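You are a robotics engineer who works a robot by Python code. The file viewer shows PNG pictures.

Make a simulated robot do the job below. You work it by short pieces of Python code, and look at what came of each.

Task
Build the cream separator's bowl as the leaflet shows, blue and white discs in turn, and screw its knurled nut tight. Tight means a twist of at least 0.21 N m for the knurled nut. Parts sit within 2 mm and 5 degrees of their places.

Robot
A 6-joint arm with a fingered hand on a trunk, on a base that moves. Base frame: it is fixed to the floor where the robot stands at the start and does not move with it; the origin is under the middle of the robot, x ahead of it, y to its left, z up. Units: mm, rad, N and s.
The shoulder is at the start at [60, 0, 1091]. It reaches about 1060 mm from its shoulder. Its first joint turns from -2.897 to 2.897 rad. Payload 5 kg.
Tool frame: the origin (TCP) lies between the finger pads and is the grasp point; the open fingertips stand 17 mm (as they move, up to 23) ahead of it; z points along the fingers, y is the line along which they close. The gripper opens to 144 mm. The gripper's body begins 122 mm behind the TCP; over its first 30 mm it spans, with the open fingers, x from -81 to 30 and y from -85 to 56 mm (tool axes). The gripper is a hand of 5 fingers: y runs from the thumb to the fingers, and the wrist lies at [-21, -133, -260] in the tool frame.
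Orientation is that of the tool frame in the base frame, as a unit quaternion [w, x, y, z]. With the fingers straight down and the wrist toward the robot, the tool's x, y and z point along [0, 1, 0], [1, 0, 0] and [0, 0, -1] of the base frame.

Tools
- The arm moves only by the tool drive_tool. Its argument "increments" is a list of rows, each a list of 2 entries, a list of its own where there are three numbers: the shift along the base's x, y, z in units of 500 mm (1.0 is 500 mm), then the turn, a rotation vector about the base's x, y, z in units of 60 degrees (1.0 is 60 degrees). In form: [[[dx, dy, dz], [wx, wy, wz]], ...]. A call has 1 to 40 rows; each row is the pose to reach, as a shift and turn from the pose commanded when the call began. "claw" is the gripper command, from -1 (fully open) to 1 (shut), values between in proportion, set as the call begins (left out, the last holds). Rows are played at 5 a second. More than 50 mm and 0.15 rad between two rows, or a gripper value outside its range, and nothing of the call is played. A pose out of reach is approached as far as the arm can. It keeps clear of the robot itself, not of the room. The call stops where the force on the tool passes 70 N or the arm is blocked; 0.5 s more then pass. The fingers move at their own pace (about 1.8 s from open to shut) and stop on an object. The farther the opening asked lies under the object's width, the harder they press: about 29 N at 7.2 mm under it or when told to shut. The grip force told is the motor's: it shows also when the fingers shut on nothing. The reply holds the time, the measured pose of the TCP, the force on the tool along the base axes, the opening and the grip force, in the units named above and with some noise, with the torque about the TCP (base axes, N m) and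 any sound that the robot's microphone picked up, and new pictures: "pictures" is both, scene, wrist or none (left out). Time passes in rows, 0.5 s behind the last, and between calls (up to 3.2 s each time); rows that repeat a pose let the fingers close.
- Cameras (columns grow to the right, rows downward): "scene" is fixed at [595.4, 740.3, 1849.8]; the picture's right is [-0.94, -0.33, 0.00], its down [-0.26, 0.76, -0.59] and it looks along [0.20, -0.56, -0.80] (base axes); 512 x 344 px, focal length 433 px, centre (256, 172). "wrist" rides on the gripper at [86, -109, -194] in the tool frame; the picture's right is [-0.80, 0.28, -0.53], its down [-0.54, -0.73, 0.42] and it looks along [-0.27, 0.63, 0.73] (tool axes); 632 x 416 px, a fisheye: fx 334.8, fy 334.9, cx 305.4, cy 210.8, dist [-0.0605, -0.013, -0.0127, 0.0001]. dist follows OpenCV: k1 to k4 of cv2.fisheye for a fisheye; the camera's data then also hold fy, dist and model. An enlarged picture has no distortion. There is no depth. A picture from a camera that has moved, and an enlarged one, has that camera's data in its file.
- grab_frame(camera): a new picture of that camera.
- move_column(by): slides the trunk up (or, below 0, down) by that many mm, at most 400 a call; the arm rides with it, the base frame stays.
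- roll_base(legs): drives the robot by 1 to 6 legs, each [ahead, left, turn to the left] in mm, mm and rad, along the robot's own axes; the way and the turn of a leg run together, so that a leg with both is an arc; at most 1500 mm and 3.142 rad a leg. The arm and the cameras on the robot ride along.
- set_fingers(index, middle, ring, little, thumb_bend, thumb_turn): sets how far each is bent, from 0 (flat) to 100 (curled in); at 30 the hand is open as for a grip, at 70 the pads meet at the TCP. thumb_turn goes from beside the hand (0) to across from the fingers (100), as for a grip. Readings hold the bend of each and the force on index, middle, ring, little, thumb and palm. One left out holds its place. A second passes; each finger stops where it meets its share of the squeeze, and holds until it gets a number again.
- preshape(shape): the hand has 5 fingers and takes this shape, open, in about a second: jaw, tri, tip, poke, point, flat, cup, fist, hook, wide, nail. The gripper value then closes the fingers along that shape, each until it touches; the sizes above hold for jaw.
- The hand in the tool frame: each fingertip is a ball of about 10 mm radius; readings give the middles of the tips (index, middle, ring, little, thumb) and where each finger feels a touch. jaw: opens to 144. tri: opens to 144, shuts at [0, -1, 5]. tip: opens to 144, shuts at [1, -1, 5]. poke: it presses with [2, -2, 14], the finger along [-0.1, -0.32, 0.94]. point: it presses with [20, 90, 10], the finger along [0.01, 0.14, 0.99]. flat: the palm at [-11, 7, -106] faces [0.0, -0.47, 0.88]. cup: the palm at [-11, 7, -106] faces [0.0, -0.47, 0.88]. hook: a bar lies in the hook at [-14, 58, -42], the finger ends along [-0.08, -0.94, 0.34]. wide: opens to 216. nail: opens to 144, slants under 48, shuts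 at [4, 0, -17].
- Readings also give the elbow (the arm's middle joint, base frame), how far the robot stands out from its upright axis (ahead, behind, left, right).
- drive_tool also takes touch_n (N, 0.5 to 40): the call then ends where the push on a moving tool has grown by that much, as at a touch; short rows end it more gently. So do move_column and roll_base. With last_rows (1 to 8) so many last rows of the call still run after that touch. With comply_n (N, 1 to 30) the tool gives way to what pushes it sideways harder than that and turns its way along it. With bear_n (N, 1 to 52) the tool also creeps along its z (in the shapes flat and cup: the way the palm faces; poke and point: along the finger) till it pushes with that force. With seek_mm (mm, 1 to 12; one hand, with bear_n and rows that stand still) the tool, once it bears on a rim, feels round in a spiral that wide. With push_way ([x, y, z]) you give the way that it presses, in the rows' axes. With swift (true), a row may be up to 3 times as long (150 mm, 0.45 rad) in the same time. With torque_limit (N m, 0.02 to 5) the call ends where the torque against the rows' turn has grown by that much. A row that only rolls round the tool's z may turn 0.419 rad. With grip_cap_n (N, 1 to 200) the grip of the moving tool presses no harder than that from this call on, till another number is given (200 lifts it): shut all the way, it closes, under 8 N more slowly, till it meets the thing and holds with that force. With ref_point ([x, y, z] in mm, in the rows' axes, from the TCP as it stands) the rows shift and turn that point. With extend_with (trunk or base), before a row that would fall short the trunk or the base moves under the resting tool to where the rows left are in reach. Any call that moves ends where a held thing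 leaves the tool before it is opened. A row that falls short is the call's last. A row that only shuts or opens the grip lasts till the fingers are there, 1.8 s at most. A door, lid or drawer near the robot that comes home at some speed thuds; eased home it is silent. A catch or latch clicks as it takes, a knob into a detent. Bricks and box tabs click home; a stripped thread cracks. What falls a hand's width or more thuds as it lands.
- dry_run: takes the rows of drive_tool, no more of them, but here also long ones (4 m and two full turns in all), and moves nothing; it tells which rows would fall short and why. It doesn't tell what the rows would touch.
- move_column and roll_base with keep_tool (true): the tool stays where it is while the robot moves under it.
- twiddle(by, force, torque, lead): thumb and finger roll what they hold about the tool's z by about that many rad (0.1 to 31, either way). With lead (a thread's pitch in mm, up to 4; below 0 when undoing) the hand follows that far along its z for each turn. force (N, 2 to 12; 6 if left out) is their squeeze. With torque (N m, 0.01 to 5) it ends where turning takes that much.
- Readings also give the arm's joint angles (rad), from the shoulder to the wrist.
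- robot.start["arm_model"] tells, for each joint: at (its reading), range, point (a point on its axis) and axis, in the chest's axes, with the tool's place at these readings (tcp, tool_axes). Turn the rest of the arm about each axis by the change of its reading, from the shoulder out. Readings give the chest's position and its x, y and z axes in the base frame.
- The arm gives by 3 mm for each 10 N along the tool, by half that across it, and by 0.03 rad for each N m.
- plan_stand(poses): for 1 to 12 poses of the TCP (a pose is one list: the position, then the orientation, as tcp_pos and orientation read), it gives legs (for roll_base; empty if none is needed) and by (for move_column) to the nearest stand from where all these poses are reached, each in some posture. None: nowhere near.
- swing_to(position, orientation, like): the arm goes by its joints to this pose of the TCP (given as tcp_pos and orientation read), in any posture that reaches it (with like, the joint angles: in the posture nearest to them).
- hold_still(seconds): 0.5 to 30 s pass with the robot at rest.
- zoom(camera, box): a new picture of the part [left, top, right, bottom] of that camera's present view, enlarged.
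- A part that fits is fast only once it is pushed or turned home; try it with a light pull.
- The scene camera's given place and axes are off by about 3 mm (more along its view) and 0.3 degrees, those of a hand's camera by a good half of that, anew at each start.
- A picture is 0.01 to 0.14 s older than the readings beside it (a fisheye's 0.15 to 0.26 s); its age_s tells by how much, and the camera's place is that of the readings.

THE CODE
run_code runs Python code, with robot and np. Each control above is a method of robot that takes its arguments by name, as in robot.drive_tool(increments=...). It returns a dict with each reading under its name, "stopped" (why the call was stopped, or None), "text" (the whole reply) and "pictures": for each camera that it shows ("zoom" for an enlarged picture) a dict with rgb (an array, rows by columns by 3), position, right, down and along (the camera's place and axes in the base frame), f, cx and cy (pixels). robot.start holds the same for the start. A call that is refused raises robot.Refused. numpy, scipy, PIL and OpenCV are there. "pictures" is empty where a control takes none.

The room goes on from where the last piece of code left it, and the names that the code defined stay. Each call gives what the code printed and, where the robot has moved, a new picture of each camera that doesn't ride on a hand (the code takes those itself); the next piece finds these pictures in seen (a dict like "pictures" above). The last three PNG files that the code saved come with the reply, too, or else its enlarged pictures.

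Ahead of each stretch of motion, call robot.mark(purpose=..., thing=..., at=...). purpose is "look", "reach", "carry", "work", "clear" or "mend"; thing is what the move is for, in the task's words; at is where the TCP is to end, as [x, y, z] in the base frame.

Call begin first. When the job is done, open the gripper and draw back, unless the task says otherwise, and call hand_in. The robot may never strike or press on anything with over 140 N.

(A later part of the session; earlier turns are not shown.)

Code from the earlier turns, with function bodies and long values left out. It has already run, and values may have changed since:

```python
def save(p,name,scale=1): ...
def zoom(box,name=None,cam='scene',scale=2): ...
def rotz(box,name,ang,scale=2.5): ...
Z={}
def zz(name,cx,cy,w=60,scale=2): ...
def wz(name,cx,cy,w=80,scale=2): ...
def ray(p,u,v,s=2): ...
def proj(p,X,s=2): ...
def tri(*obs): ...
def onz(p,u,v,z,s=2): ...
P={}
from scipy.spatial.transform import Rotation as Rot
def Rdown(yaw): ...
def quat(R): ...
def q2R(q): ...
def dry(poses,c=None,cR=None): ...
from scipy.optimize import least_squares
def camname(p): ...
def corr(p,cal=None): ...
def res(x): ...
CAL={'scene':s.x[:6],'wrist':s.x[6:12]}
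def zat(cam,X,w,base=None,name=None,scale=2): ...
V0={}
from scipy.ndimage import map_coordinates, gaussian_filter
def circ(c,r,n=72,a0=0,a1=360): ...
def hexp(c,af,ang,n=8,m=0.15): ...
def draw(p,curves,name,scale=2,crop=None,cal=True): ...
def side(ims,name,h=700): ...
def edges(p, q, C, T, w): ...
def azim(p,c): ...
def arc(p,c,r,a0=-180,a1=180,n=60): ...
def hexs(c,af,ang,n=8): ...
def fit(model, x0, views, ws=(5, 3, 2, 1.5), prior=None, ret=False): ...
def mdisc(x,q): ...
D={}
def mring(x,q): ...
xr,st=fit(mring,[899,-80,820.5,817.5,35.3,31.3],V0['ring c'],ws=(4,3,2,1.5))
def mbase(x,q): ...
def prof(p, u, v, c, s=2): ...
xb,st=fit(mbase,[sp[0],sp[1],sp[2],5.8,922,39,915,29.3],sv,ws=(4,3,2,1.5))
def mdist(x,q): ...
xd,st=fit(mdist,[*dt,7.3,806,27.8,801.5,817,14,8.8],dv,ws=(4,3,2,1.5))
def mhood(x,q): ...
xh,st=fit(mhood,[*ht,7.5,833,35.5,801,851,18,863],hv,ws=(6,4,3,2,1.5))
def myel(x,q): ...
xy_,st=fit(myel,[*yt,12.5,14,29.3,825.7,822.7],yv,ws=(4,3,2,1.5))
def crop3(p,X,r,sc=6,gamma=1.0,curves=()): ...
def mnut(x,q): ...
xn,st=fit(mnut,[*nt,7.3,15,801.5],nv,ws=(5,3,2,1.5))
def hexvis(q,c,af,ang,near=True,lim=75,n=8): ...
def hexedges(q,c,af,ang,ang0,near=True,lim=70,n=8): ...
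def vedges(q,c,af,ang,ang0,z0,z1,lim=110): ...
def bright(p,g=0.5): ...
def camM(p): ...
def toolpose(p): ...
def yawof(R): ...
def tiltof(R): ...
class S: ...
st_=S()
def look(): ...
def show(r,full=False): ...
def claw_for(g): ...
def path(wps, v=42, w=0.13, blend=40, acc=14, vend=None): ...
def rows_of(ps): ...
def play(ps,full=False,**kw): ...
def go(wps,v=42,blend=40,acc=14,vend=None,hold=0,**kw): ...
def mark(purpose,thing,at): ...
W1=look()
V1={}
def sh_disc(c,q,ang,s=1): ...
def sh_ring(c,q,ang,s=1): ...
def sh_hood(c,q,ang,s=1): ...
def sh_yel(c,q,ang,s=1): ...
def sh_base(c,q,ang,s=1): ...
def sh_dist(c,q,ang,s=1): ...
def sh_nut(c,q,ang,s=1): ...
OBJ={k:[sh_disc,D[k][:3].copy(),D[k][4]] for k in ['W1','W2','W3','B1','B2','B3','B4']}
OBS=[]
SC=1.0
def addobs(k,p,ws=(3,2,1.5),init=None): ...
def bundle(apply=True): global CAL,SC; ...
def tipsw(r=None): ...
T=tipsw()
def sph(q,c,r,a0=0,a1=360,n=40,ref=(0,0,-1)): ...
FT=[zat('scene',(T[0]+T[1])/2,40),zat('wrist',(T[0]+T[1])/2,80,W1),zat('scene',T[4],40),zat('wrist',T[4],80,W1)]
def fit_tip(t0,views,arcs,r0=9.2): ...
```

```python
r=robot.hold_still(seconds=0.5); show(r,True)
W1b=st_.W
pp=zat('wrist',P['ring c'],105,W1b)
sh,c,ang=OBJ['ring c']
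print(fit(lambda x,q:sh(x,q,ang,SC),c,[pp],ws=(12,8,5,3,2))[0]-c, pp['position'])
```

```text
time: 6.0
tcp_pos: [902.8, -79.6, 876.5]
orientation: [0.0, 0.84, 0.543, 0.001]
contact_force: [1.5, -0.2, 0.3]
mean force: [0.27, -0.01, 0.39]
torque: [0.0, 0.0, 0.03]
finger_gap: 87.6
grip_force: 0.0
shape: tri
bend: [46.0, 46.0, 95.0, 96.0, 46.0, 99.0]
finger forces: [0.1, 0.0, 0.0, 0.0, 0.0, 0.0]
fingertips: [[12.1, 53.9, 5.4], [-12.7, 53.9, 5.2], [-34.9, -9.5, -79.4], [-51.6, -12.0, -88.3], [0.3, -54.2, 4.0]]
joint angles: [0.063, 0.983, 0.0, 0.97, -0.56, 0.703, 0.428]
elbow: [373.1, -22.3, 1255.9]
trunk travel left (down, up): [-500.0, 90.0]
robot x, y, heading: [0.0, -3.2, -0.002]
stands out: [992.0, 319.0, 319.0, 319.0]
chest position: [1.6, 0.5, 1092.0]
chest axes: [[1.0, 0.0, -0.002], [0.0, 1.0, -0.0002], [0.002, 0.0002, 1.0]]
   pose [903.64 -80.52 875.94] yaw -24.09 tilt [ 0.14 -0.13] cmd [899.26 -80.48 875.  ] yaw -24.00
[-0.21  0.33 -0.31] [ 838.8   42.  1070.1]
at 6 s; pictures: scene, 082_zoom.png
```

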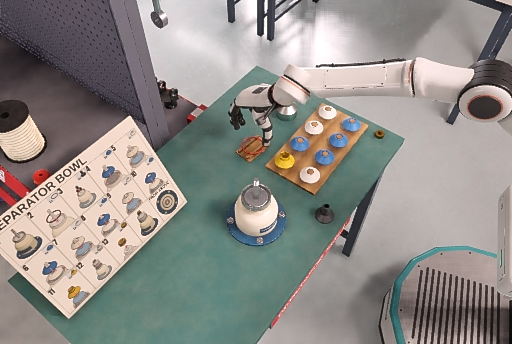

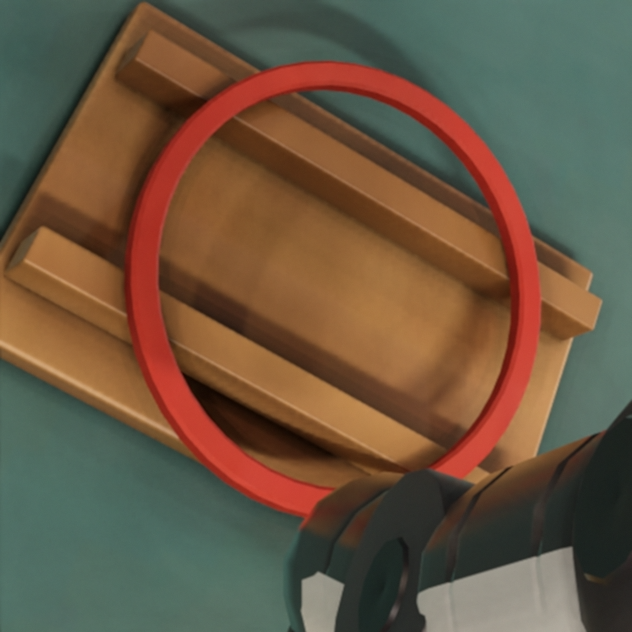

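```python
PD={}   # pose key -> correction (shift base mm, rot base mrad about camera)
def pkey(p): return tuple(np.round(p['position'],1))
def corr(p,cal=None,pd=None):
    if isinstance(p,str): p=Z[p]
    cal=CAL if cal is None else cal; pd=PD if pd is None else pd
    if '_M' not in p: p['_M']=camM(p); p['_n']=camname(p); p['_k']=pkey(p)
    M=p['_M']; c=cal[p['_n']]
    M2=M@Rot.from_rotvec(c[3:]/1000).as_matrix(); pos=np.array(p['position'])+M@c[:3]
    if p['_k'] in pd:
        d=pd[p['_k']]; pos=pos+d[:3]; M2=Rot.from_rotvec(d[3:]/1000).as_matrix()@M2
    q={k:v for k,v in p.items() if k[0]!='_'}; q['position']=pos; q['right'],q['down'],q['along']=M2.T
    return q
def truetool(p,pd=None):
    pd=PD if pd is None else pd; pos,R=toolpose(p); k=pkey(p)
    if k in pd:
        d=pd[k]; dR=Rot.from_rotvec(d[3:]/1000); c=np.array(p['position'])
        return c+d[:3]+dR.apply(pos-c),dR*R
    return pos,R
TIPOBS=[]
ftips=np.array(st_.last['fingertips'])
arcsT={'scene':(-105,10),'wrist':(-80,60)}
for i in (0,1):
    for v in FT[:2]:
        x0,_,_=fit_tip(T[i]+[-2,1,1],FT[:2],arcsT)
        x,st,E=fit(lambda x,q:[sph(q,x[:3],9.5,*arcsT[camname(v)],n=24)],x0[:3],[v],ws=(5,3,2),prior=lambda x:(x-x0[:3])/20,ret=True)
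        TIPOBS.append((ftips[i],W1,v,arcsT[camname(v)],E[0][0])); print(st)
def bundle(apply=True,sp=1.0,sr=0.7,tipsd=0.3,quiet=False):
    global CAL,SC,PD
    ks=list(OBJ); pk=sorted({pkey(p) for k,p,E in OBS if camname(p)=='wrist'}); n0=14+3*len(ks)
    def f(x,split=False):
        cal={'scene':x[:6],'wrist':x[6:12]}; s=1+x[12]/1000; X=x[14:n0].reshape(-1,3); pd=dict(zip(pk,x[n0:].reshape(-1,6))); out=[]
        for k,p,E in OBS:
            q=corr(p,cal,pd); c=X[ks.index(k)]; mm=((c-q['position'])@q['along'])/p['f']
            o=np.concatenate([((proj(q,C,1)-e)*n).sum(1)[ok] for (C,T),(e,n,ok) in zip(OBJ[k][0](c,q,OBJ[k][2],s),E)])*mm
            out.append(o if split else o/0.1/np.sqrt(max(len(o),8)/8))
        to=[]
        for t,W,p,a,(e,n,ok) in TIPOBS:
            q=corr(p,cal,pd); tp,tR=truetool(W,pd); c=tp+tR.apply(t); mm=((c-q['position'])@q['along'])/p['f']
            o=((proj(q,sph(q,c,x[13],*a,n=24)[0],1)-e)*n).sum(1)[ok]*mm; to.append(o if split else o/tipsd/np.sqrt(len(o)/2))
        if split: return out,to
        zs=np.array([X[ks.index(k)][2] for k in('W1','W2','W3','B1','B2','B3','B4')]); out.append((zs-zs.mean())/0.05)
        out+=to+[x[:6]/[3,3,5,5,5,5],x[6:12]/[1.7,1.7,2.5,3,3,3],x[12:13]/10,(x[13:14]-9.6)/0.3,(x[n0:].reshape(-1,6)/[sp,sp,sp,sr,sr,sr]).ravel()]
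        return np.concatenate(out)
    x0=np.r_[CAL['scene'],CAL['wrist'],(SC-1)*1000,9.6,np.concatenate([OBJ[k][1] for k in ks]),np.concatenate([PD.get(k,np.zeros(6)) for k in pk])]
    s=least_squares(f,x0,method='lm',max_nfev=len(x0)*5); x=s.x; sd=np.sqrt(np.diag(np.linalg.inv(s.jac.T@s.jac)))
    print('cost',2*s.cost,'scene',x[:6],'wrist',x[6:12],'scale',x[12],'rtip',x[13]); print('sd',sd[:13])
    o1,o2=f(x,True)
    print('rms mm',[(k[:4],camname(p)[0],round(float(np.sqrt(np.mean(o**2))),2)) for (k,p,E),o in zip(OBS,o1) if np.sqrt(np.mean(o**2))>0.12],'tips',[round(float(np.sqrt(np.mean(o**2))),2) for o in o2])
    for k,d in zip(pk,x[n0:].reshape(-1,6)): print(' pose',np.array(k),d)
    for k,X,e in zip(ks,x[14:n0].reshape(-1,3),sd[14:n0].reshape(-1,3)):
        if k in('ring c','spindle top','B4'): print(k,X,'moved',X-OBJ[k][1],'sd',e)
        if apply: OBJ[k][1]=X
    if apply: CAL={'scene':x[:6],'wrist':x[6:12]}; SC=1+x[12]/1000; PD.update(dict(zip(pk,x[n0:].reshape(-1,6))))
bundle(False,sp=0.03,sr=0.03)
bundle(True)
print(truetool(W1)[0])
```

```text
(0.03, 1.0, 27)
(0.19, 0.96, 27)
(0.08, 1.0, 27)
(0.26, 0.8, 25)
cost 173.1961391998954 scene [-4.83 -0.25 -0.64  5.45 -4.52  2.31] wrist [-0.92  0.44  1.35 -1.21  1.18  1.01] scale 3.544373634521329 rtip 9.599923246260637
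sd [0.98 0.63 1.81 0.43 0.61 0.38 0.25 0.31 1.3  0.46 0.31 0.45 0.59]
rms mm [('spin', 's', 0.18), ('spin', 'w', 0.21)] tips [0.19, 0.3, 0.25, 0.21]
 pose [ 295.5 -123.  1340. ] [ 0.   -0.    0.01 -0.   -0.   -0.  ]
 pose [ 838.7   42.  1070.1] [-0.    0.   -0.01  0.    0.   -0.  ]
B4 [ 629.91 -265.21  838.1 ] moved [ 0.46  2.49 -1.12] sd [0.57 0.56 0.85]
ring c [902.28 -80.6  818.85] moved [ 1.15  2.46 -1.03] sd [0.5  0.7  0.88]
spindle top [808.18 157.33 990.22] moved [ 1.23  2.91 -0.8 ] sd [0.63 0.78 0.94]
cost 160.4272274592202 scene [-2.7   0.04 -0.77  5.38 -5.11  0.23] wrist [-0.8   0.15 -0.13 -1.64 -0.14 -1.01] scale 2.2243115934064077 rtip 9.691270862138769
sd [1.66 1.01 2.71 0.44 1.03 1.3  0.35 0.43 1.44 1.1  0.95 1.28 2.03]
rms mm [('spin', 's', 0.17), ('spin', 'w', 0.2)] tips [0.15, 0.24, 0.25, 0.16]
 pose [ 295.5 -123.  1340. ] [ 0.61 -0.13  0.26 -0.09 -0.06 -0.13]
 pose [ 838.7   42.  1070.1] [-0.89  0.01 -0.28  0.02  0.15  0.09]
B4 [ 629.05 -264.5   839.47] moved [-0.4   3.2   0.25] sd [1.   1.05 1.33]
ring c [900.67 -79.58 819.98] moved [-0.46  3.48  0.1 ] sd [1.07 1.05 1.35]
spindle top [806.31 157.94 991.28] moved [-0.64  3.52  0.25] sd [1.08 1.13 1.26]
[902.64 -80.52 875.66]
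at 6 s; pictures: none, as the robot has not moved
```

```python
st_.delta=PD[pkey(W1)][:3].copy()   # true minus camera-reported, last known
def now():
    k=pkey(st_.W)
    if k in PD: st_.delta=PD[k][:3].copy()
    else: PD[k]=np.r_[st_.delta,0,0,0]
    return truetool(st_.W)
def off(): return now()[0]-st_.cmd
def tcp_for(obj_xyz,yaw,tool_off): return np.array(obj_xyz)-Rdown(yaw).apply(tool_off)
rc=OBJ['ring c'][1]-[0,0,1.67]
tg=tcp_for(rc,-24,[0,0.9,7.7]); print(tg,off())
r=go([(tg-off(),Rdown(-24))],v=20,acc=8,claw=claw_for(82))
def locate(k,w=105,ws=(10,7,5,3,2),name=None,add=True,X=None):
    # true place of the hand camera from a known object
    now(); sh,c,ang=OBJ[k]; p=zat('wrist',c if X is None else X,w,st_.W)
    x,s_=fit(lambda x,q:sh(x,q,ang,SC),c,[p],ws=ws,prior=lambda x:(x-c)/1.0)
    if name: draw(p,[C for C,T in sh(x,corr(p),ang,SC)],name,1.5)
    print('locate',k,x-c,s_); return x-c,p
d,p=locate('ring c',130,name='a.png')
print('ring in tool',now()[1].inv().apply(rc+d-now()[0]))
zat('scene',rc,60,name='b');
```

```text
[899.85 -79.21 826.01] [ 3.5  -0.03  0.67]
t 7.4 stopped: None | F [-0.5, -0.4, 0.2] T [0.03, 0.0, 0.0] gap 82.1 grip 0.1 ff [0.1, 0.1, 0.0, 0.0, 0.1, 0.1]
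   ["joints allow a turn about the tool's z of: [0.698, -0.175]"]
   tips [[11.7, 51.2, 6.1], [-12.9, 50.6, 5.0], [-34.7, -9.8, -77.8], [-51.2, -12.4, -88.7], [-0.5, -51.5, 3.7]]
   pose [897.8  -79.02 825.05] yaw -24.08 tilt [ 0.08 -0.02] cmd [896.35 -79.18 825.35] yaw -24.00
locate ring c [-0.92  2.07  1.49] (0.34, 0.73, 52)
ring in tool [2.53 1.99 4.98]
at 7 s; pictures: scene, a.png, b.png
```

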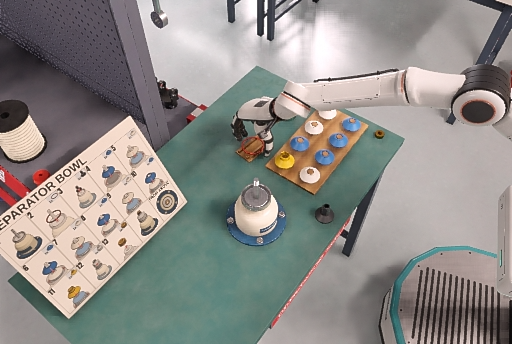

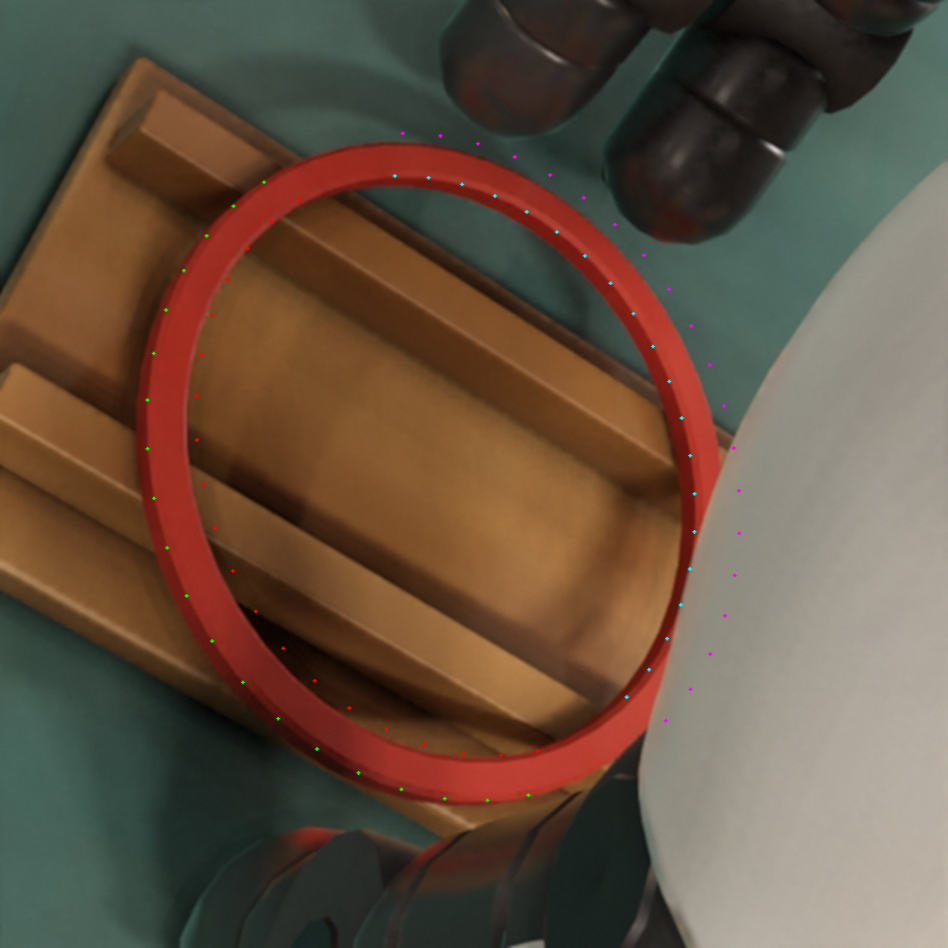

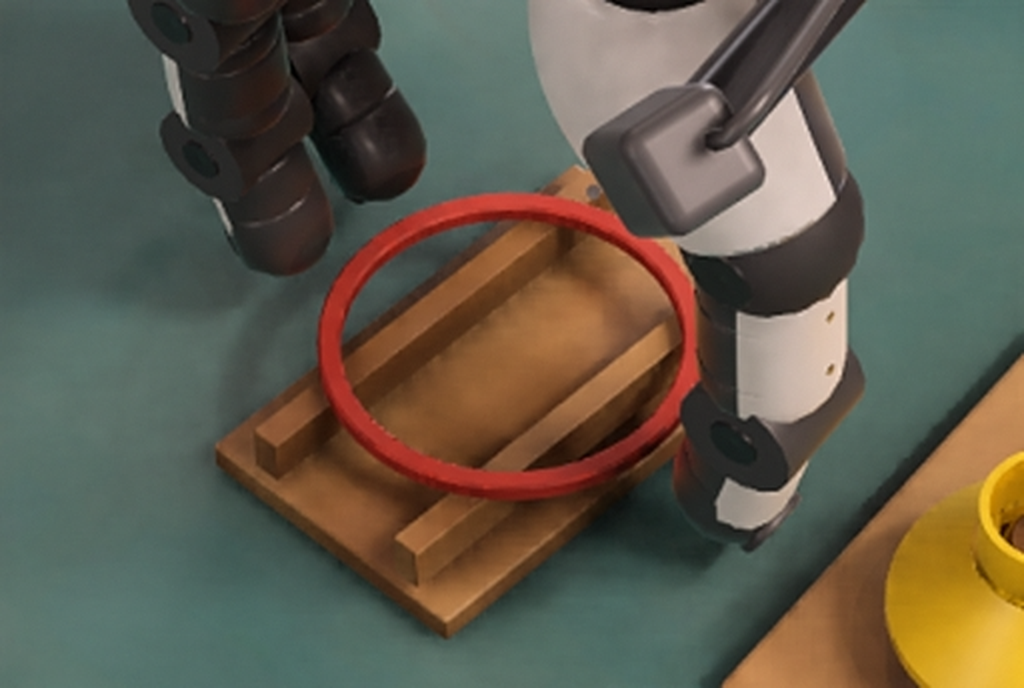

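```python
def grads(p):
    if '_d' not in p:
        g=gaussian_filter(np.sqrt(p['rgb'].astype(np.float32))*16,(1.0,1.0,0)); p['_d']=(np.gradient(g,axis=1),np.gradient(g,axis=0))
    return p['_d']
def score(p,q,curves,shifts=np.zeros((1,2)),cap=8):
    gx,gy=grads(p); C=np.concatenate([c for c,t in curves]); T=np.concatenate([t for c,t in curves])
    uv=proj(q,C,1); t=proj(q,C+T*0.05,1)-uv; t/=np.linalg.norm(t,axis=1)[:,None]
    Q=np.floor(uv[None]+shifts[:,None]).astype(int); H,W=gx.shape[:2]
    ok=(Q[...,0]>=0)&(Q[...,0]<W)&(Q[...,1]>=0)&(Q[...,1]<H); u=np.clip(Q[...,0],0,W-1); v=np.clip(Q[...,1],0,H-1)
    a=gx[v,u]; b=gy[v,u]
    dn=np.linalg.norm(-a*t[None,:,1,None]+b*t[None,:,0,None],axis=-1); dt=np.linalg.norm(a*t[None,:,0,None]+b*t[None,:,1,None],axis=-1)
    return (np.clip(dn-1.5*dt,0,cap)*ok).mean(1)
def coarse(model,c,p,rng=5,drng=6):
    q=corr(p); d=c-q['position']; dist=np.linalg.norm(d); d/=dist; mm=((c-q['position'])@q['along'])/p['f']; n=int(rng/mm)+1
    sh=np.array([(i,j) for i in range(-n,n+1) for j in range(-n,n+1)],float); best=(-1,)
    for dd in np.linspace(-drng,drng,max(1,int(drng*2/1.5)+1)):
        cc=c+d*dd; s=score(p,q,model(cc,q),sh); i=s.argmax()
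        if s[i]>best[0]: best=(s[i],cc+(q['right']*sh[i,0]+q['down']*sh[i,1])*mm)
    return best[1]
def fitpos(sh,c,ang,p,rng=5,drng=6,psd=3.0):
    m=lambda x,q:sh(x,q,ang,SC); c1=coarse(m,np.array(c,float),p,rng,drng)
    return fit(m,c1,[p],ws=(3,2,1.5),prior=lambda x:(x-c1)/psd)
def locate(k,w=105,name=None,X=None,p=None):
    now(); sh,c,ang=OBJ[k]
    if p is None: p=zat('wrist',c if X is None else X,w,st_.W)
    x,s_=fitpos(sh,c,ang,p)
    if name: draw(p,[C for C,T in sh(x,corr(p),ang,SC)],name,1.5)
    print('locate',k,x-c,s_); return x-c,p
d,p=locate('ring c',name='a.png',p=p)
print('ring in tool',now()[1].inv().apply(rc+d-now()[0]), 'tcp read',st_.last['tcp_pos'],'true',now()[0]-d)
# fingertips in the scene camera
T=now()[0]-d+now()[1].apply(np.array(st_.last['fingertips']))
v=zat('scene',(T[0]+T[1])/2,40); v2=zat('wrist',(T[0]+T[1])/2,80,st_.W)
side([draw(v,[sph(corr(v),t,9.7)[0] for t in (T[0],T[1],T[4])],None),draw(v2,[sph(corr(v2),t+d,9.7)[0] for t in (T[0],T[1],T[4])],None)],'b.png',750)
```

```text
locate ring c [-0.89  1.75 -1.58] (0.27, 0.81, 77)
ring in tool [2.23 2.15 8.04] tcp read [898.1, -78.3, 826.2] true [897.8  -80.75 826.35]
at 7 s; pictures: a.png, b.png
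```

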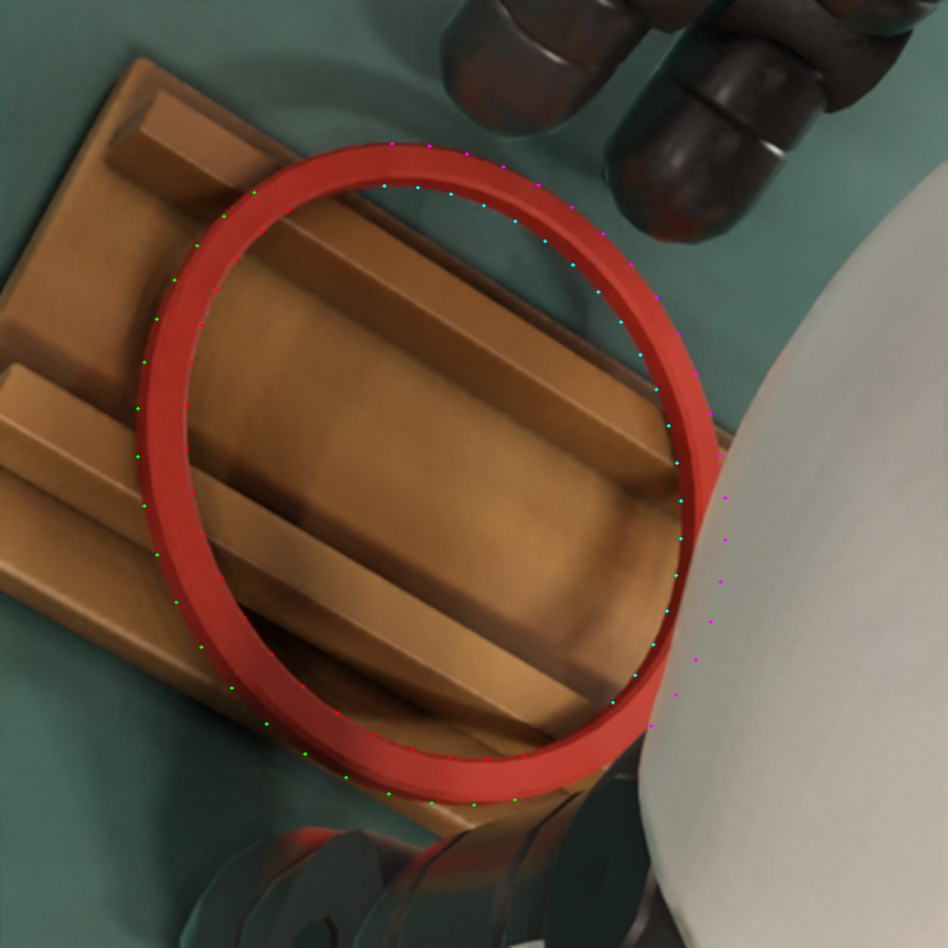

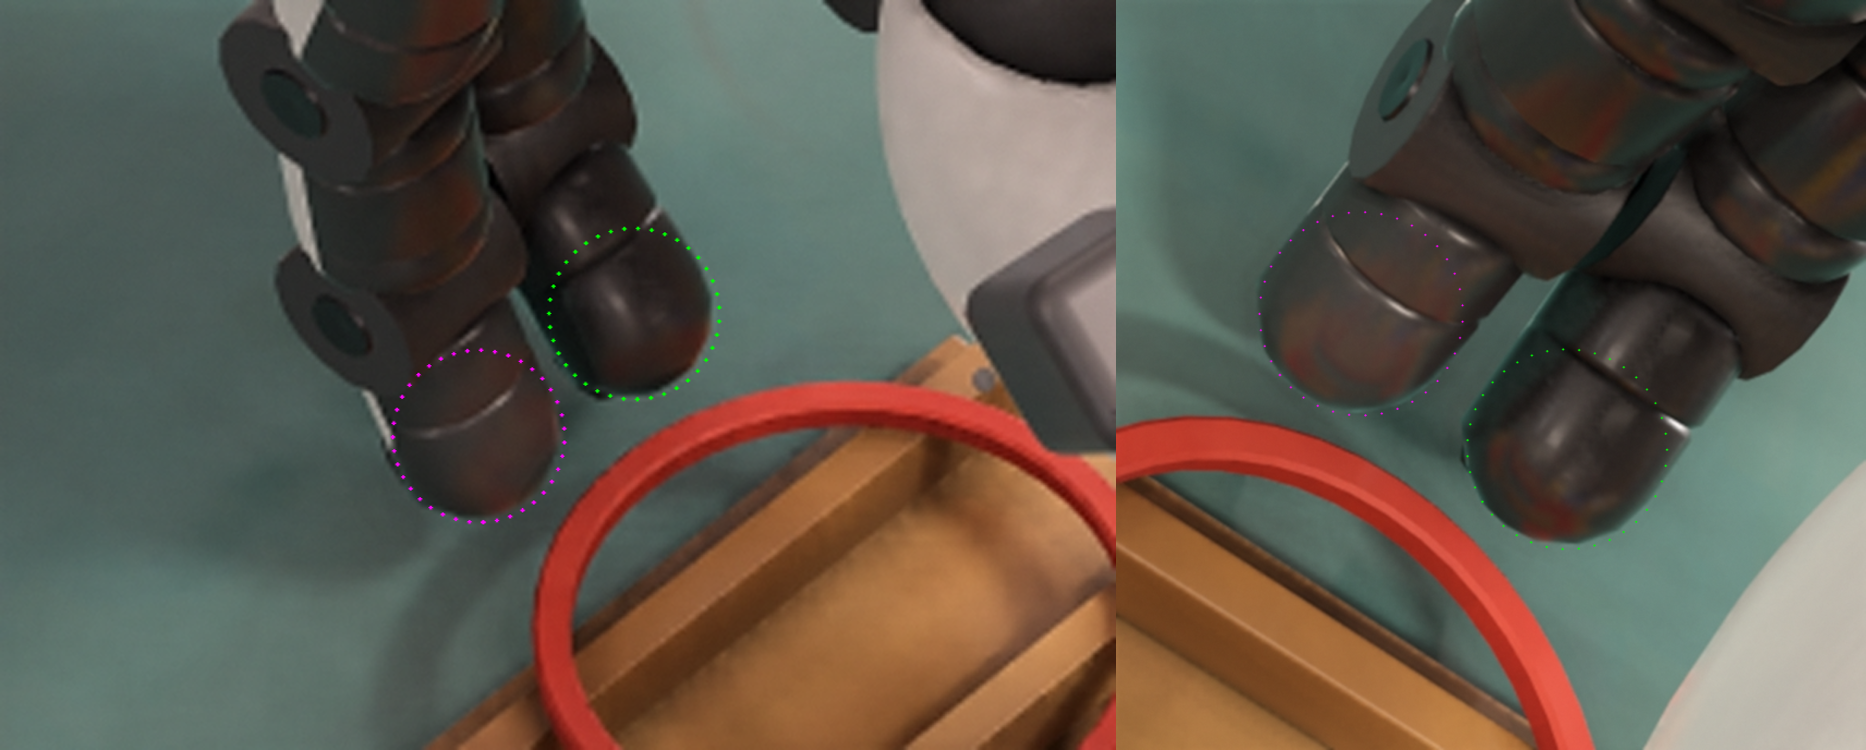

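```python
def nudge(dw,dR=None,n=2,hold=0,**kw):
    dR=dR or Rot.identity()
    ps=[(st_.cmd+np.array(dw,float)*(i+1)/n,Rot.from_rotvec(dR.as_rotvec()*(i+1)/n)*st_.cmdR) for i in range(n)]
    return play(ps+[ps[-1]]*hold,**kw)
dw=now()[1].apply([2.0,1.0,0])
r=nudge(dw,n=1,hold=4,claw=1,grip_cap_n=6,full=True)
d,p=locate('ring c',130,name='a.png')
print('ring in tool',now()[1].inv().apply(rc+d-now()[0]))
v=zat('scene',rc,60); print(fitpos(sh_ring,OBJ['ring c'][1],0,v,drng=0)[0]-OBJ['ring c'][1]); save(v,'b.png',2)
```

```text
time: 8.8
tcp_pos: [899.3, -76.9, 825.8]
orientation: [0.0, 0.84, 0.543, 0.001]
contact_force: [-0.3, -0.2, 1.0]
mean force: [0.0, 0.01, 0.28]
torque: [0.01, 0.02, 0.01]
finger_gap: 65.6
grip_force: 6.4
shape: tri
bend: [52.0, 52.0, 97.0, 99.0, 52.0, 100.0]
finger forces: [2.4, 2.5, 0.0, 0.0, 4.6, 0.0]
fingertips: [[11.5, 42.2, 5.4], [-13.3, 42.4, 5.1], [-35.0, -10.3, -82.7], [-51.1, -10.7, -93.2], [0.2, -43.9, 3.4]]
touch: [[9.5, 33.4, 5.8], [-11.4, 33.4, 5.3], -, -, [-1.4, -34.5, 6.2]]
joint angles: [0.059, 1.033, 0.0, 1.007, -0.592, 0.613, 0.52]
elbow: [383.4, -16.5, 1235.6]
joints allow a turn about the tool's z of: [0.698, -0.175]
trunk travel left (down, up): [-500.0, 90.0]
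robot x, y, heading: [0.0, -3.2, -0.002]
stands out: [983.0, 319.0, 319.0, 319.0]
chest position: [1.6, 0.5, 1091.9]
chest axes: [[1.0, 0.0, -0.002], [0.0, 1.0, -0.0002], [0.002, 0.0002, 1.0]]
   pose [898.78 -76.39 826.13] yaw -24.14 tilt [ 0.11 -0.06] cmd [898.08 -77.76 825.35] yaw -24.00
locate ring c [-2.66  2.24 -0.22] (0.25, 0.84, 62)
ring in tool [-0.83  0.5   7.76]
[-1.19 -0.16  0.28]
at 9 s; pictures: scene, a.png, b.png
```

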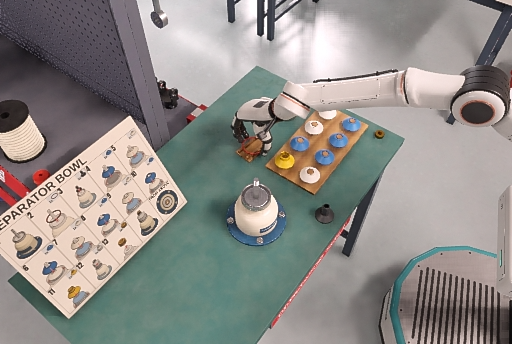

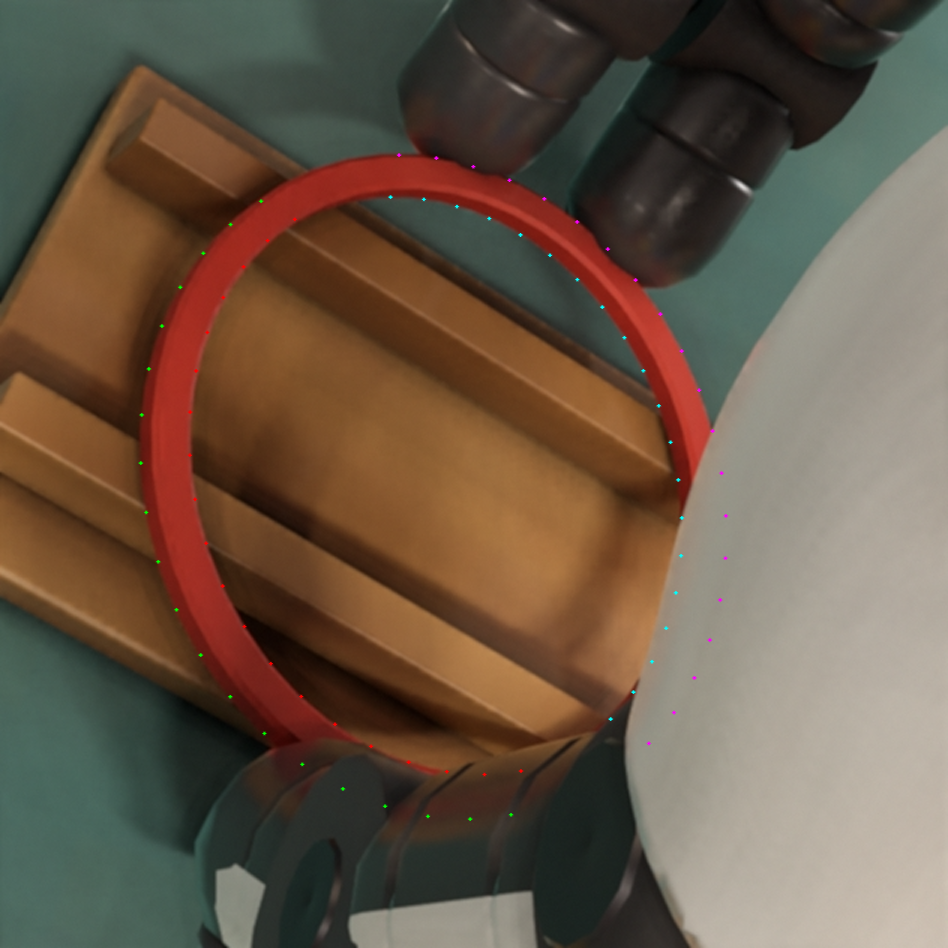

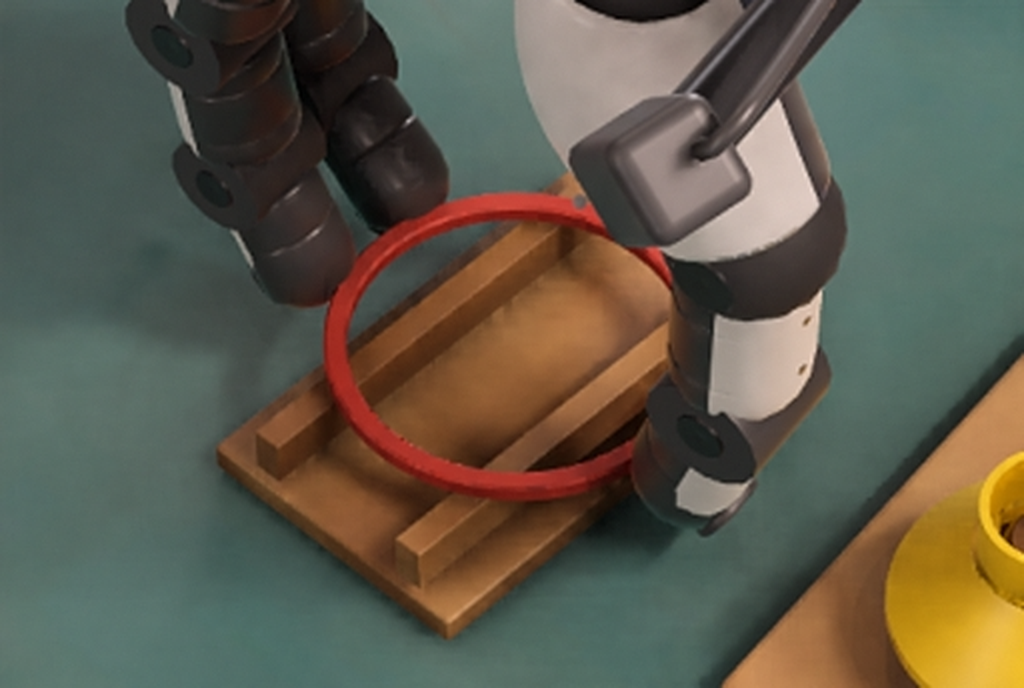

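```python
SP=OBJ['spindle top'][1]; PY=15
hold_off=np.array([-0.85,0.4,7.76])
tg=tcp_for([SP[0],SP[1],934],PY,hold_off)
mark('carry','red sealing ring',tg-[0,0,7])
o=np.array([1.0,-0.5,0.5])
r=go([(st_.cmd+[0,0,70],Rdown(-24)),((850,50,1030),Rdown(-5)),((tg[0],tg[1],1035)-o,Rdown(PY)),(tg-o,Rdown(PY))],blend=35)
now()
pw=zat('wrist',SP-[0,0,55],170,st_.W,name='a',scale=1.5); ps=zat('scene',SP-[0,0,55],70,name='b')
```

```text
t 12.1 stopped: None | F [0.1, -0.6, 0.9] T [0.0, 0.02, 0.0] gap 64.1 grip 5.8 ff [2.7, 2.8, 0.1, 0.0, 5.1, 0.1]
   ['touch: [[10.0, 33.3, 6.4], [-10.3, 33.9, 7.3], -, -, [-1.4, -36.7, 6.5]]', "joints allow a turn about the tool's z of: [0.0, -1.222]"]
   tips [[13.4, 41.4, 5.5], [-13.0, 42.6, 6.5], [-35.9, -5.8, -93.0], [-53.1, -7.9, -100.2], [0.2, -43.9, 3.4]]
   pose [806.38 159.24 940.02] yaw 15.22 tilt [-0.17  0.02] cmd [804.7  159.16 941.26] yaw 15.00
at 12 s; pictures: scene, a.png, b.png
```

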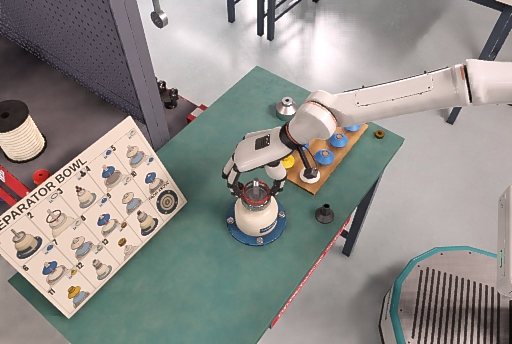

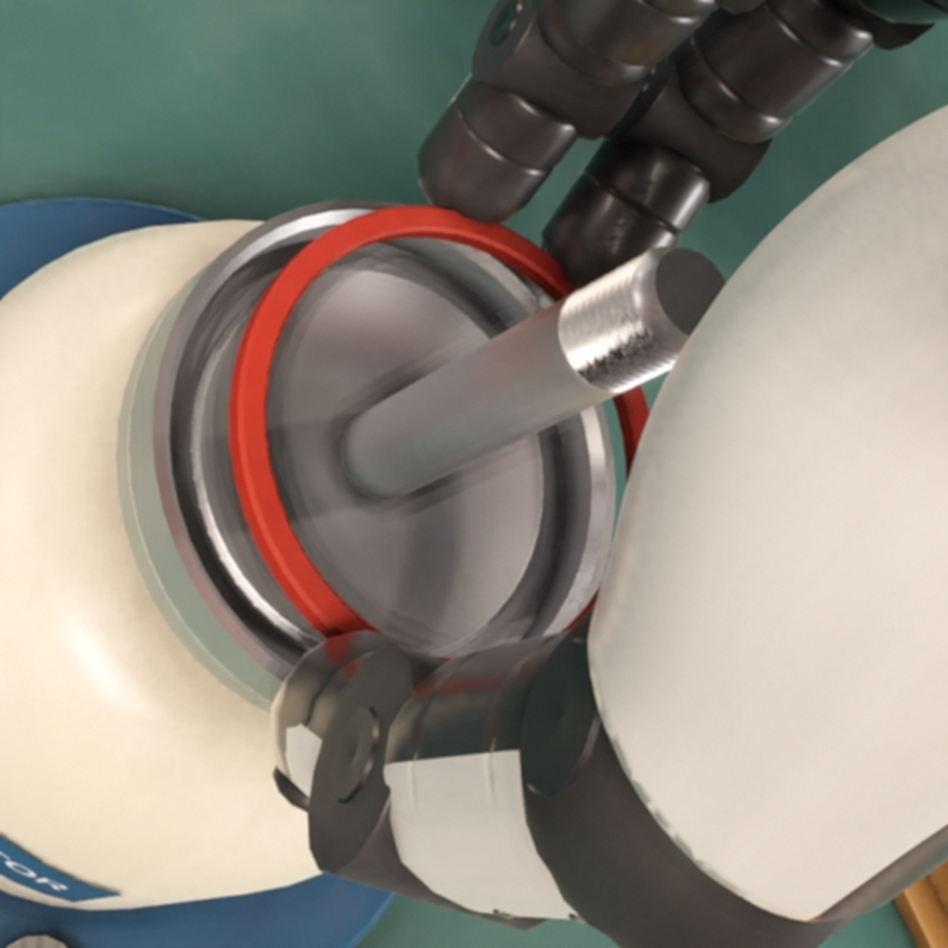

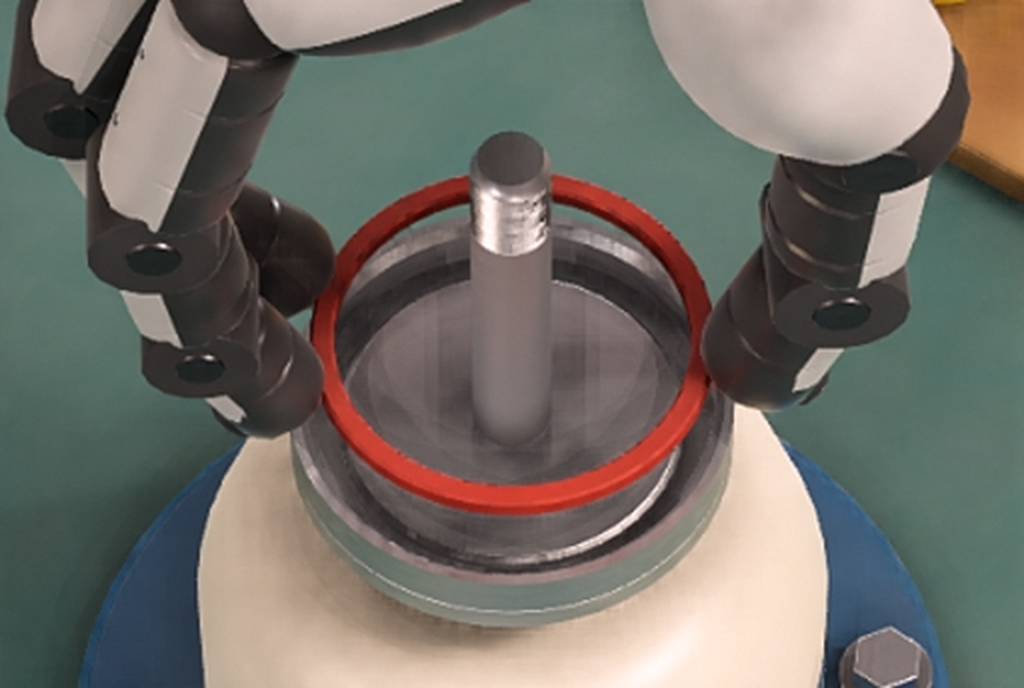

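```python
def tilted(curves,c,tx,ty):
    R=Rot.from_rotvec(np.radians([tx,ty,0])); return [(c+R.apply(C-c),R.apply(T)) for C,T in curves]
def sh_base2(c,q,ang,s=1):
    return [arc(q,c,5.7*s,n=30),arc(q,c-[0,0,69.88*s],39.14*s,-80,80,n=40),arc(q,c-[0,0,69.88*s],39.14*s,100,260,n=20),arc(q,c-[0,0,76.5*s],29.9*s,110,250,n=20)]
x,s_=fitpos(sh_base2,SP,0,pw); print('base in wrist',x-SP,s_)
PD[pkey(pw)][:3]-=x-SP
x2,s2=fitpos(sh_base2,SP,0,ps,drng=0); print('base in scene',x2-SP,s2)
tp,tR=now(); c0=tp+tR.apply(hold_off-[0,0,1.67]); print('pred',c0)
for v in (pw,ps): print(fitpos(sh_ring,c0,0,v,drng=2))
c1=fitpos(sh_ring,c0,0,pw,drng=2)[0]
m=lambda x,q:tilted(sh_ring(x[:3],q,0,SC),x[:3],x[3],x[4])
xx,s3=fit(m,[*c1,0,0],[pw,ps],ws=(5,3,2,1.5)); print('ring',xx,s3,'rel',xx[:3]-SP, 'in tool',tR.inv().apply(xx[:3]-tp))
side([draw(v,[C for C,T in m(xx,corr(v))+sh_base2(SP,corr(v),0,SC)],None) for v in (pw,ps)],'a.png',800)
print(tp,off())
```

```text
base in wrist [-1.72  4.02  0.11] (0.22, 0.82, 84)
base in scene [-1.06  3.16  4.62] (0.25, 0.85, 104)
pred [807.83 154.5  933.54]
(array([808.21, 154.24, 931.96]), (0.24, 0.86, 64))
(array([807.84, 152.97, 931.75]), (0.07, 0.99, 78))
ring [807.26 154.31 933.66   0.09   0.14] (0.26, 0.89, 131) rel [  0.96  -3.63 -57.62] in tool [-0.89 -0.19  5.97]
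[807.22 155.23 939.63] [ 2.52 -3.93 -1.63]
at 12 s; pictures: a.png
```

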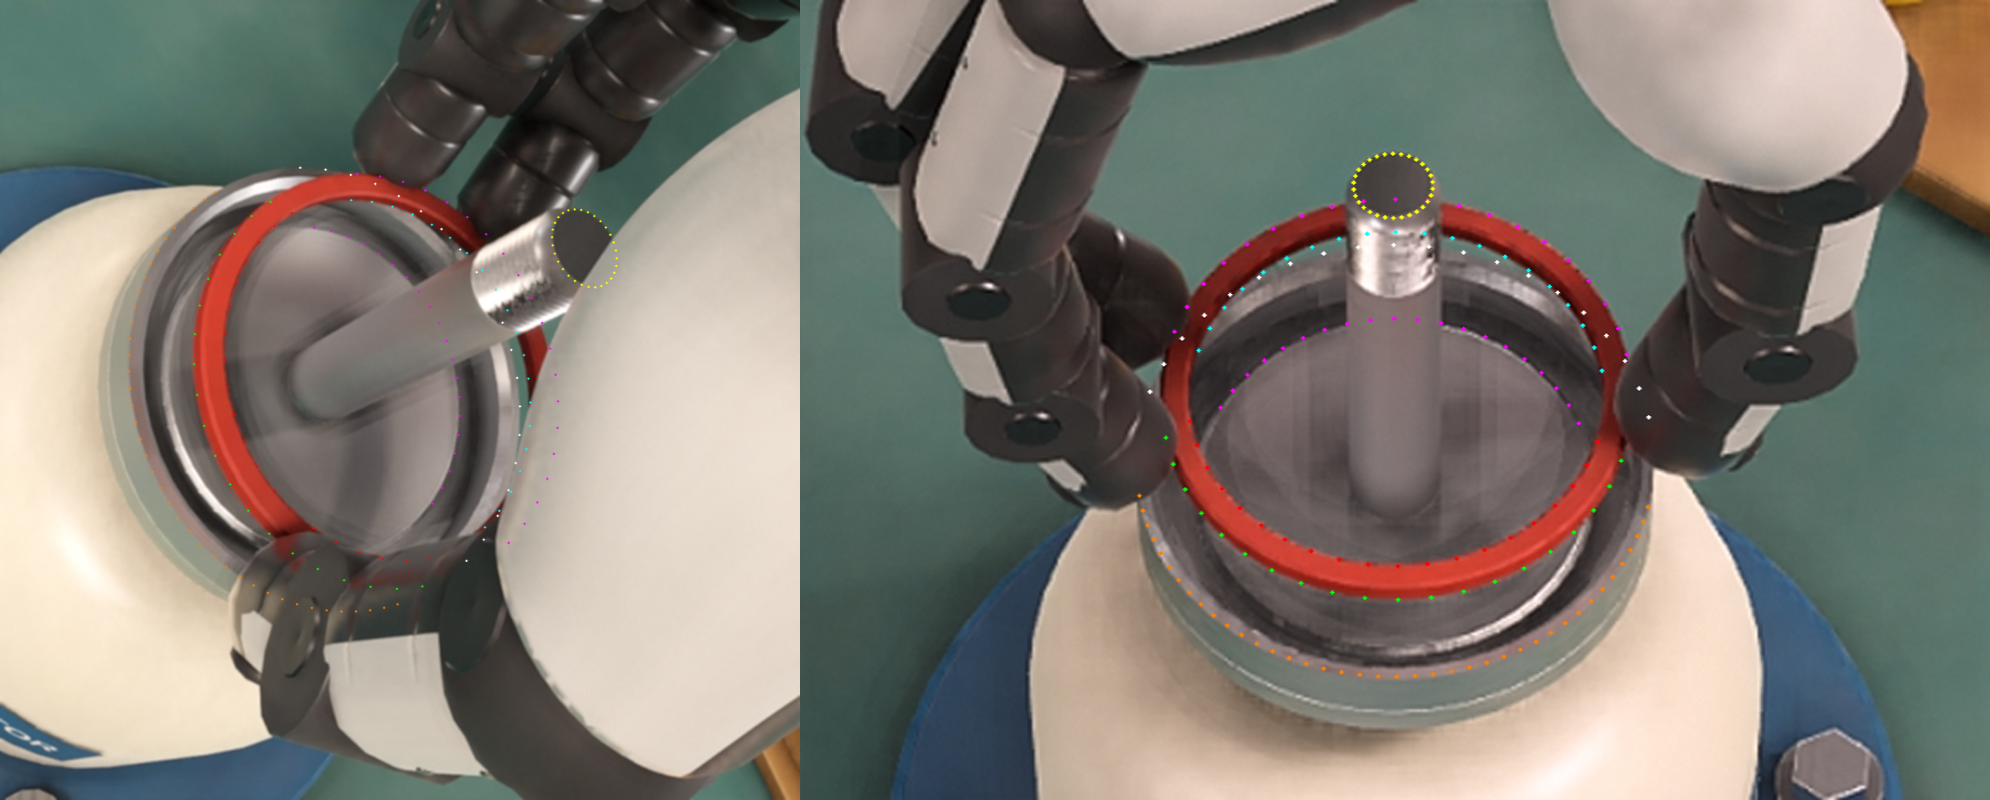

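```python
r=nudge([-0.96,3.63,-2.3],n=2)
def locbase(w=170,X=None,sh=None):
    now(); p=zat('wrist',SP-[0,0,55] if X is None else X,w,st_.W)
    x,s_=fitpos(sh or sh_base2,SP,0,p); PD[pkey(p)][:3]-=x-SP; now(); print('base in wrist',x-SP,s_,'delta',st_.delta); return p
def ringpose():
    pw=locbase(); ps=zat('scene',SP-[0,0,55],70)
    tp,tR=now(); c0=tp+tR.apply([-0.89,-0.19,5.97]); c1=fitpos(sh_ring,c0,0,pw,drng=0)[0]
    xx,s3=fit(m,[*c1,0,0],[pw,ps],ws=(4,3,2,1.5)); print('ring',xx,s3,'rel',xx[:3]-SP, 'in tool',tR.inv().apply(xx[:3]-tp),'off',off())
    side([draw(v,[C for C,T in m(xx,corr(v))+sh_base2(SP,corr(v),0,SC)],None) for v in (pw,ps)],'a.png',700); return xx
xx=ringpose()
```

```text
t 12.8 stopped: None | F [0.8, -0.1, -0.1] T [-0.05, -0.01, 0.01] gap 64.1 grip 5.3 ff [2.7, 2.8, 0.0, 0.0, 5.1, 0.0]
   ['touch: [[9.5, 33.7, 5.5], [-11.8, 34.2, 6.6], -, -, [-0.6, -35.1, 7.1]]', "joints allow a turn about the tool's z of: [0.0, -1.222]"]
   tips [[13.4, 41.4, 5.5], [-13.0, 42.6, 6.5], [-35.9, -5.8, -93.0], [-53.1, -7.9, -100.2], [0.2, -43.9, 3.4]]
   pose [804.97 162.29 938.94] yaw 15.20 tilt [-0.12 -0.01] cmd [803.74 162.79 938.96] yaw 15.00
base in wrist [ 4.35 -2.2  -3.31] (0.29, 0.78, 60) delta [-3.51 -1.81  2.92]
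ring [802.84 159.4  933.69   0.03  -0.53] (0.34, 0.74, 95) rel [ -3.47   1.47 -57.58] in tool [-1.38  1.05  8.17] off [-2.28 -2.31  2.9 ]
at 13 s; pictures: scene, a.png
```

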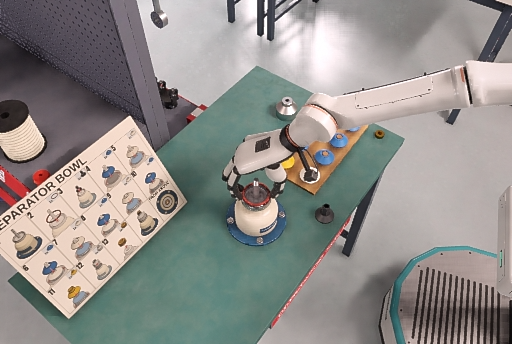

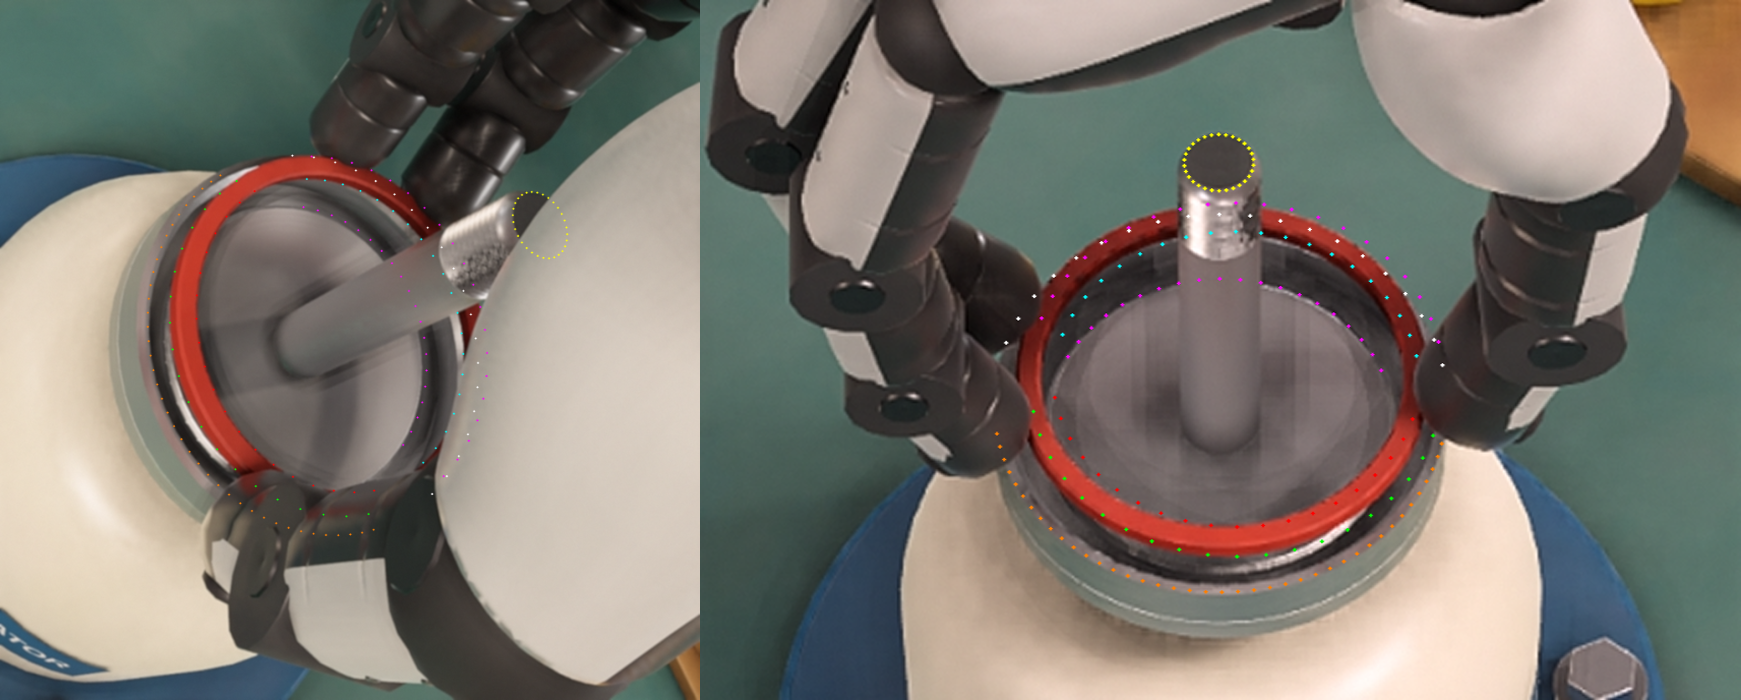

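```python
pw0=pw
def vline(q,c,r,z0,z1,n=14):
    d=np.array(q['position'][:2])-c[:2]; L=np.linalg.norm(d); az=np.arctan2(d[1],d[0]); b=np.arccos(min(r/L,1)); out=[]
    for sg in(1,-1):
        a=az+sg*b; out+=[[c[0]+r*np.cos(a),c[1]+r*np.sin(a),c[2]+z] for z in np.linspace(z0,z1,n)]
    return np.array(out),np.tile([0,0,1.],(2*n,1))
vs=[V0['spindle top'][0],V0['spindle top'][1],pw0,ps]
def mm_(x,q): return [arc(q,SP+[0,0,x[0]],x[1],-75,75,40),arc(q,SP+[0,0,x[2]],x[3],-75,75,16),vline(q,SP,x[4],-25,-65),arc(q,SP+[0,0,x[5]],x[1],-75,75,40)]
xm,s_=fit(mm_,[-85,39.2,-17.5,6.8,6.7,-81],vs,ws=(4,3,2,1.5)); print(xm,s_)
side([draw(v,[C for C,T in mm_(xm,corr(v))],None) for v in vs[:2]],'a.png',750)
side([draw(v,[C for C,T in mm_(xm,corr(v))],None) for v in vs[2:]],'b.png',750)
vs2=[Z['base'],Z['wbase']]
def mm2(x,q): return [arc(q,[SP[0],SP[1],x[0]],x[1],-80,80,40),arc(q,[SP[0],SP[1],x[2]],x[3],-80,80,40),arc(q,[SP[0],SP[1],x[4]],x[3],95,125,10),arc(q,[SP[0],SP[1],x[4]],x[3],-125,-95,10)]
xm2,s_=fit(mm2,[809,59,800.5,83,809],vs2,ws=(6,4,3,2,1.5)); print(xm2,s_)
side([draw(v,[C for C,T in mm2(xm2,corr(v))],None) for v in vs2],'c.png',750)
```

```text
[-84.45  39.13 -17.85   7.02   6.9  -80.06] (0.27, 0.76, 443)
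[809.05  57.84 807.11  83.63 807.32] (0.23, 0.97, 194)
at 13 s; pictures: a.png, b.png, c.png
```

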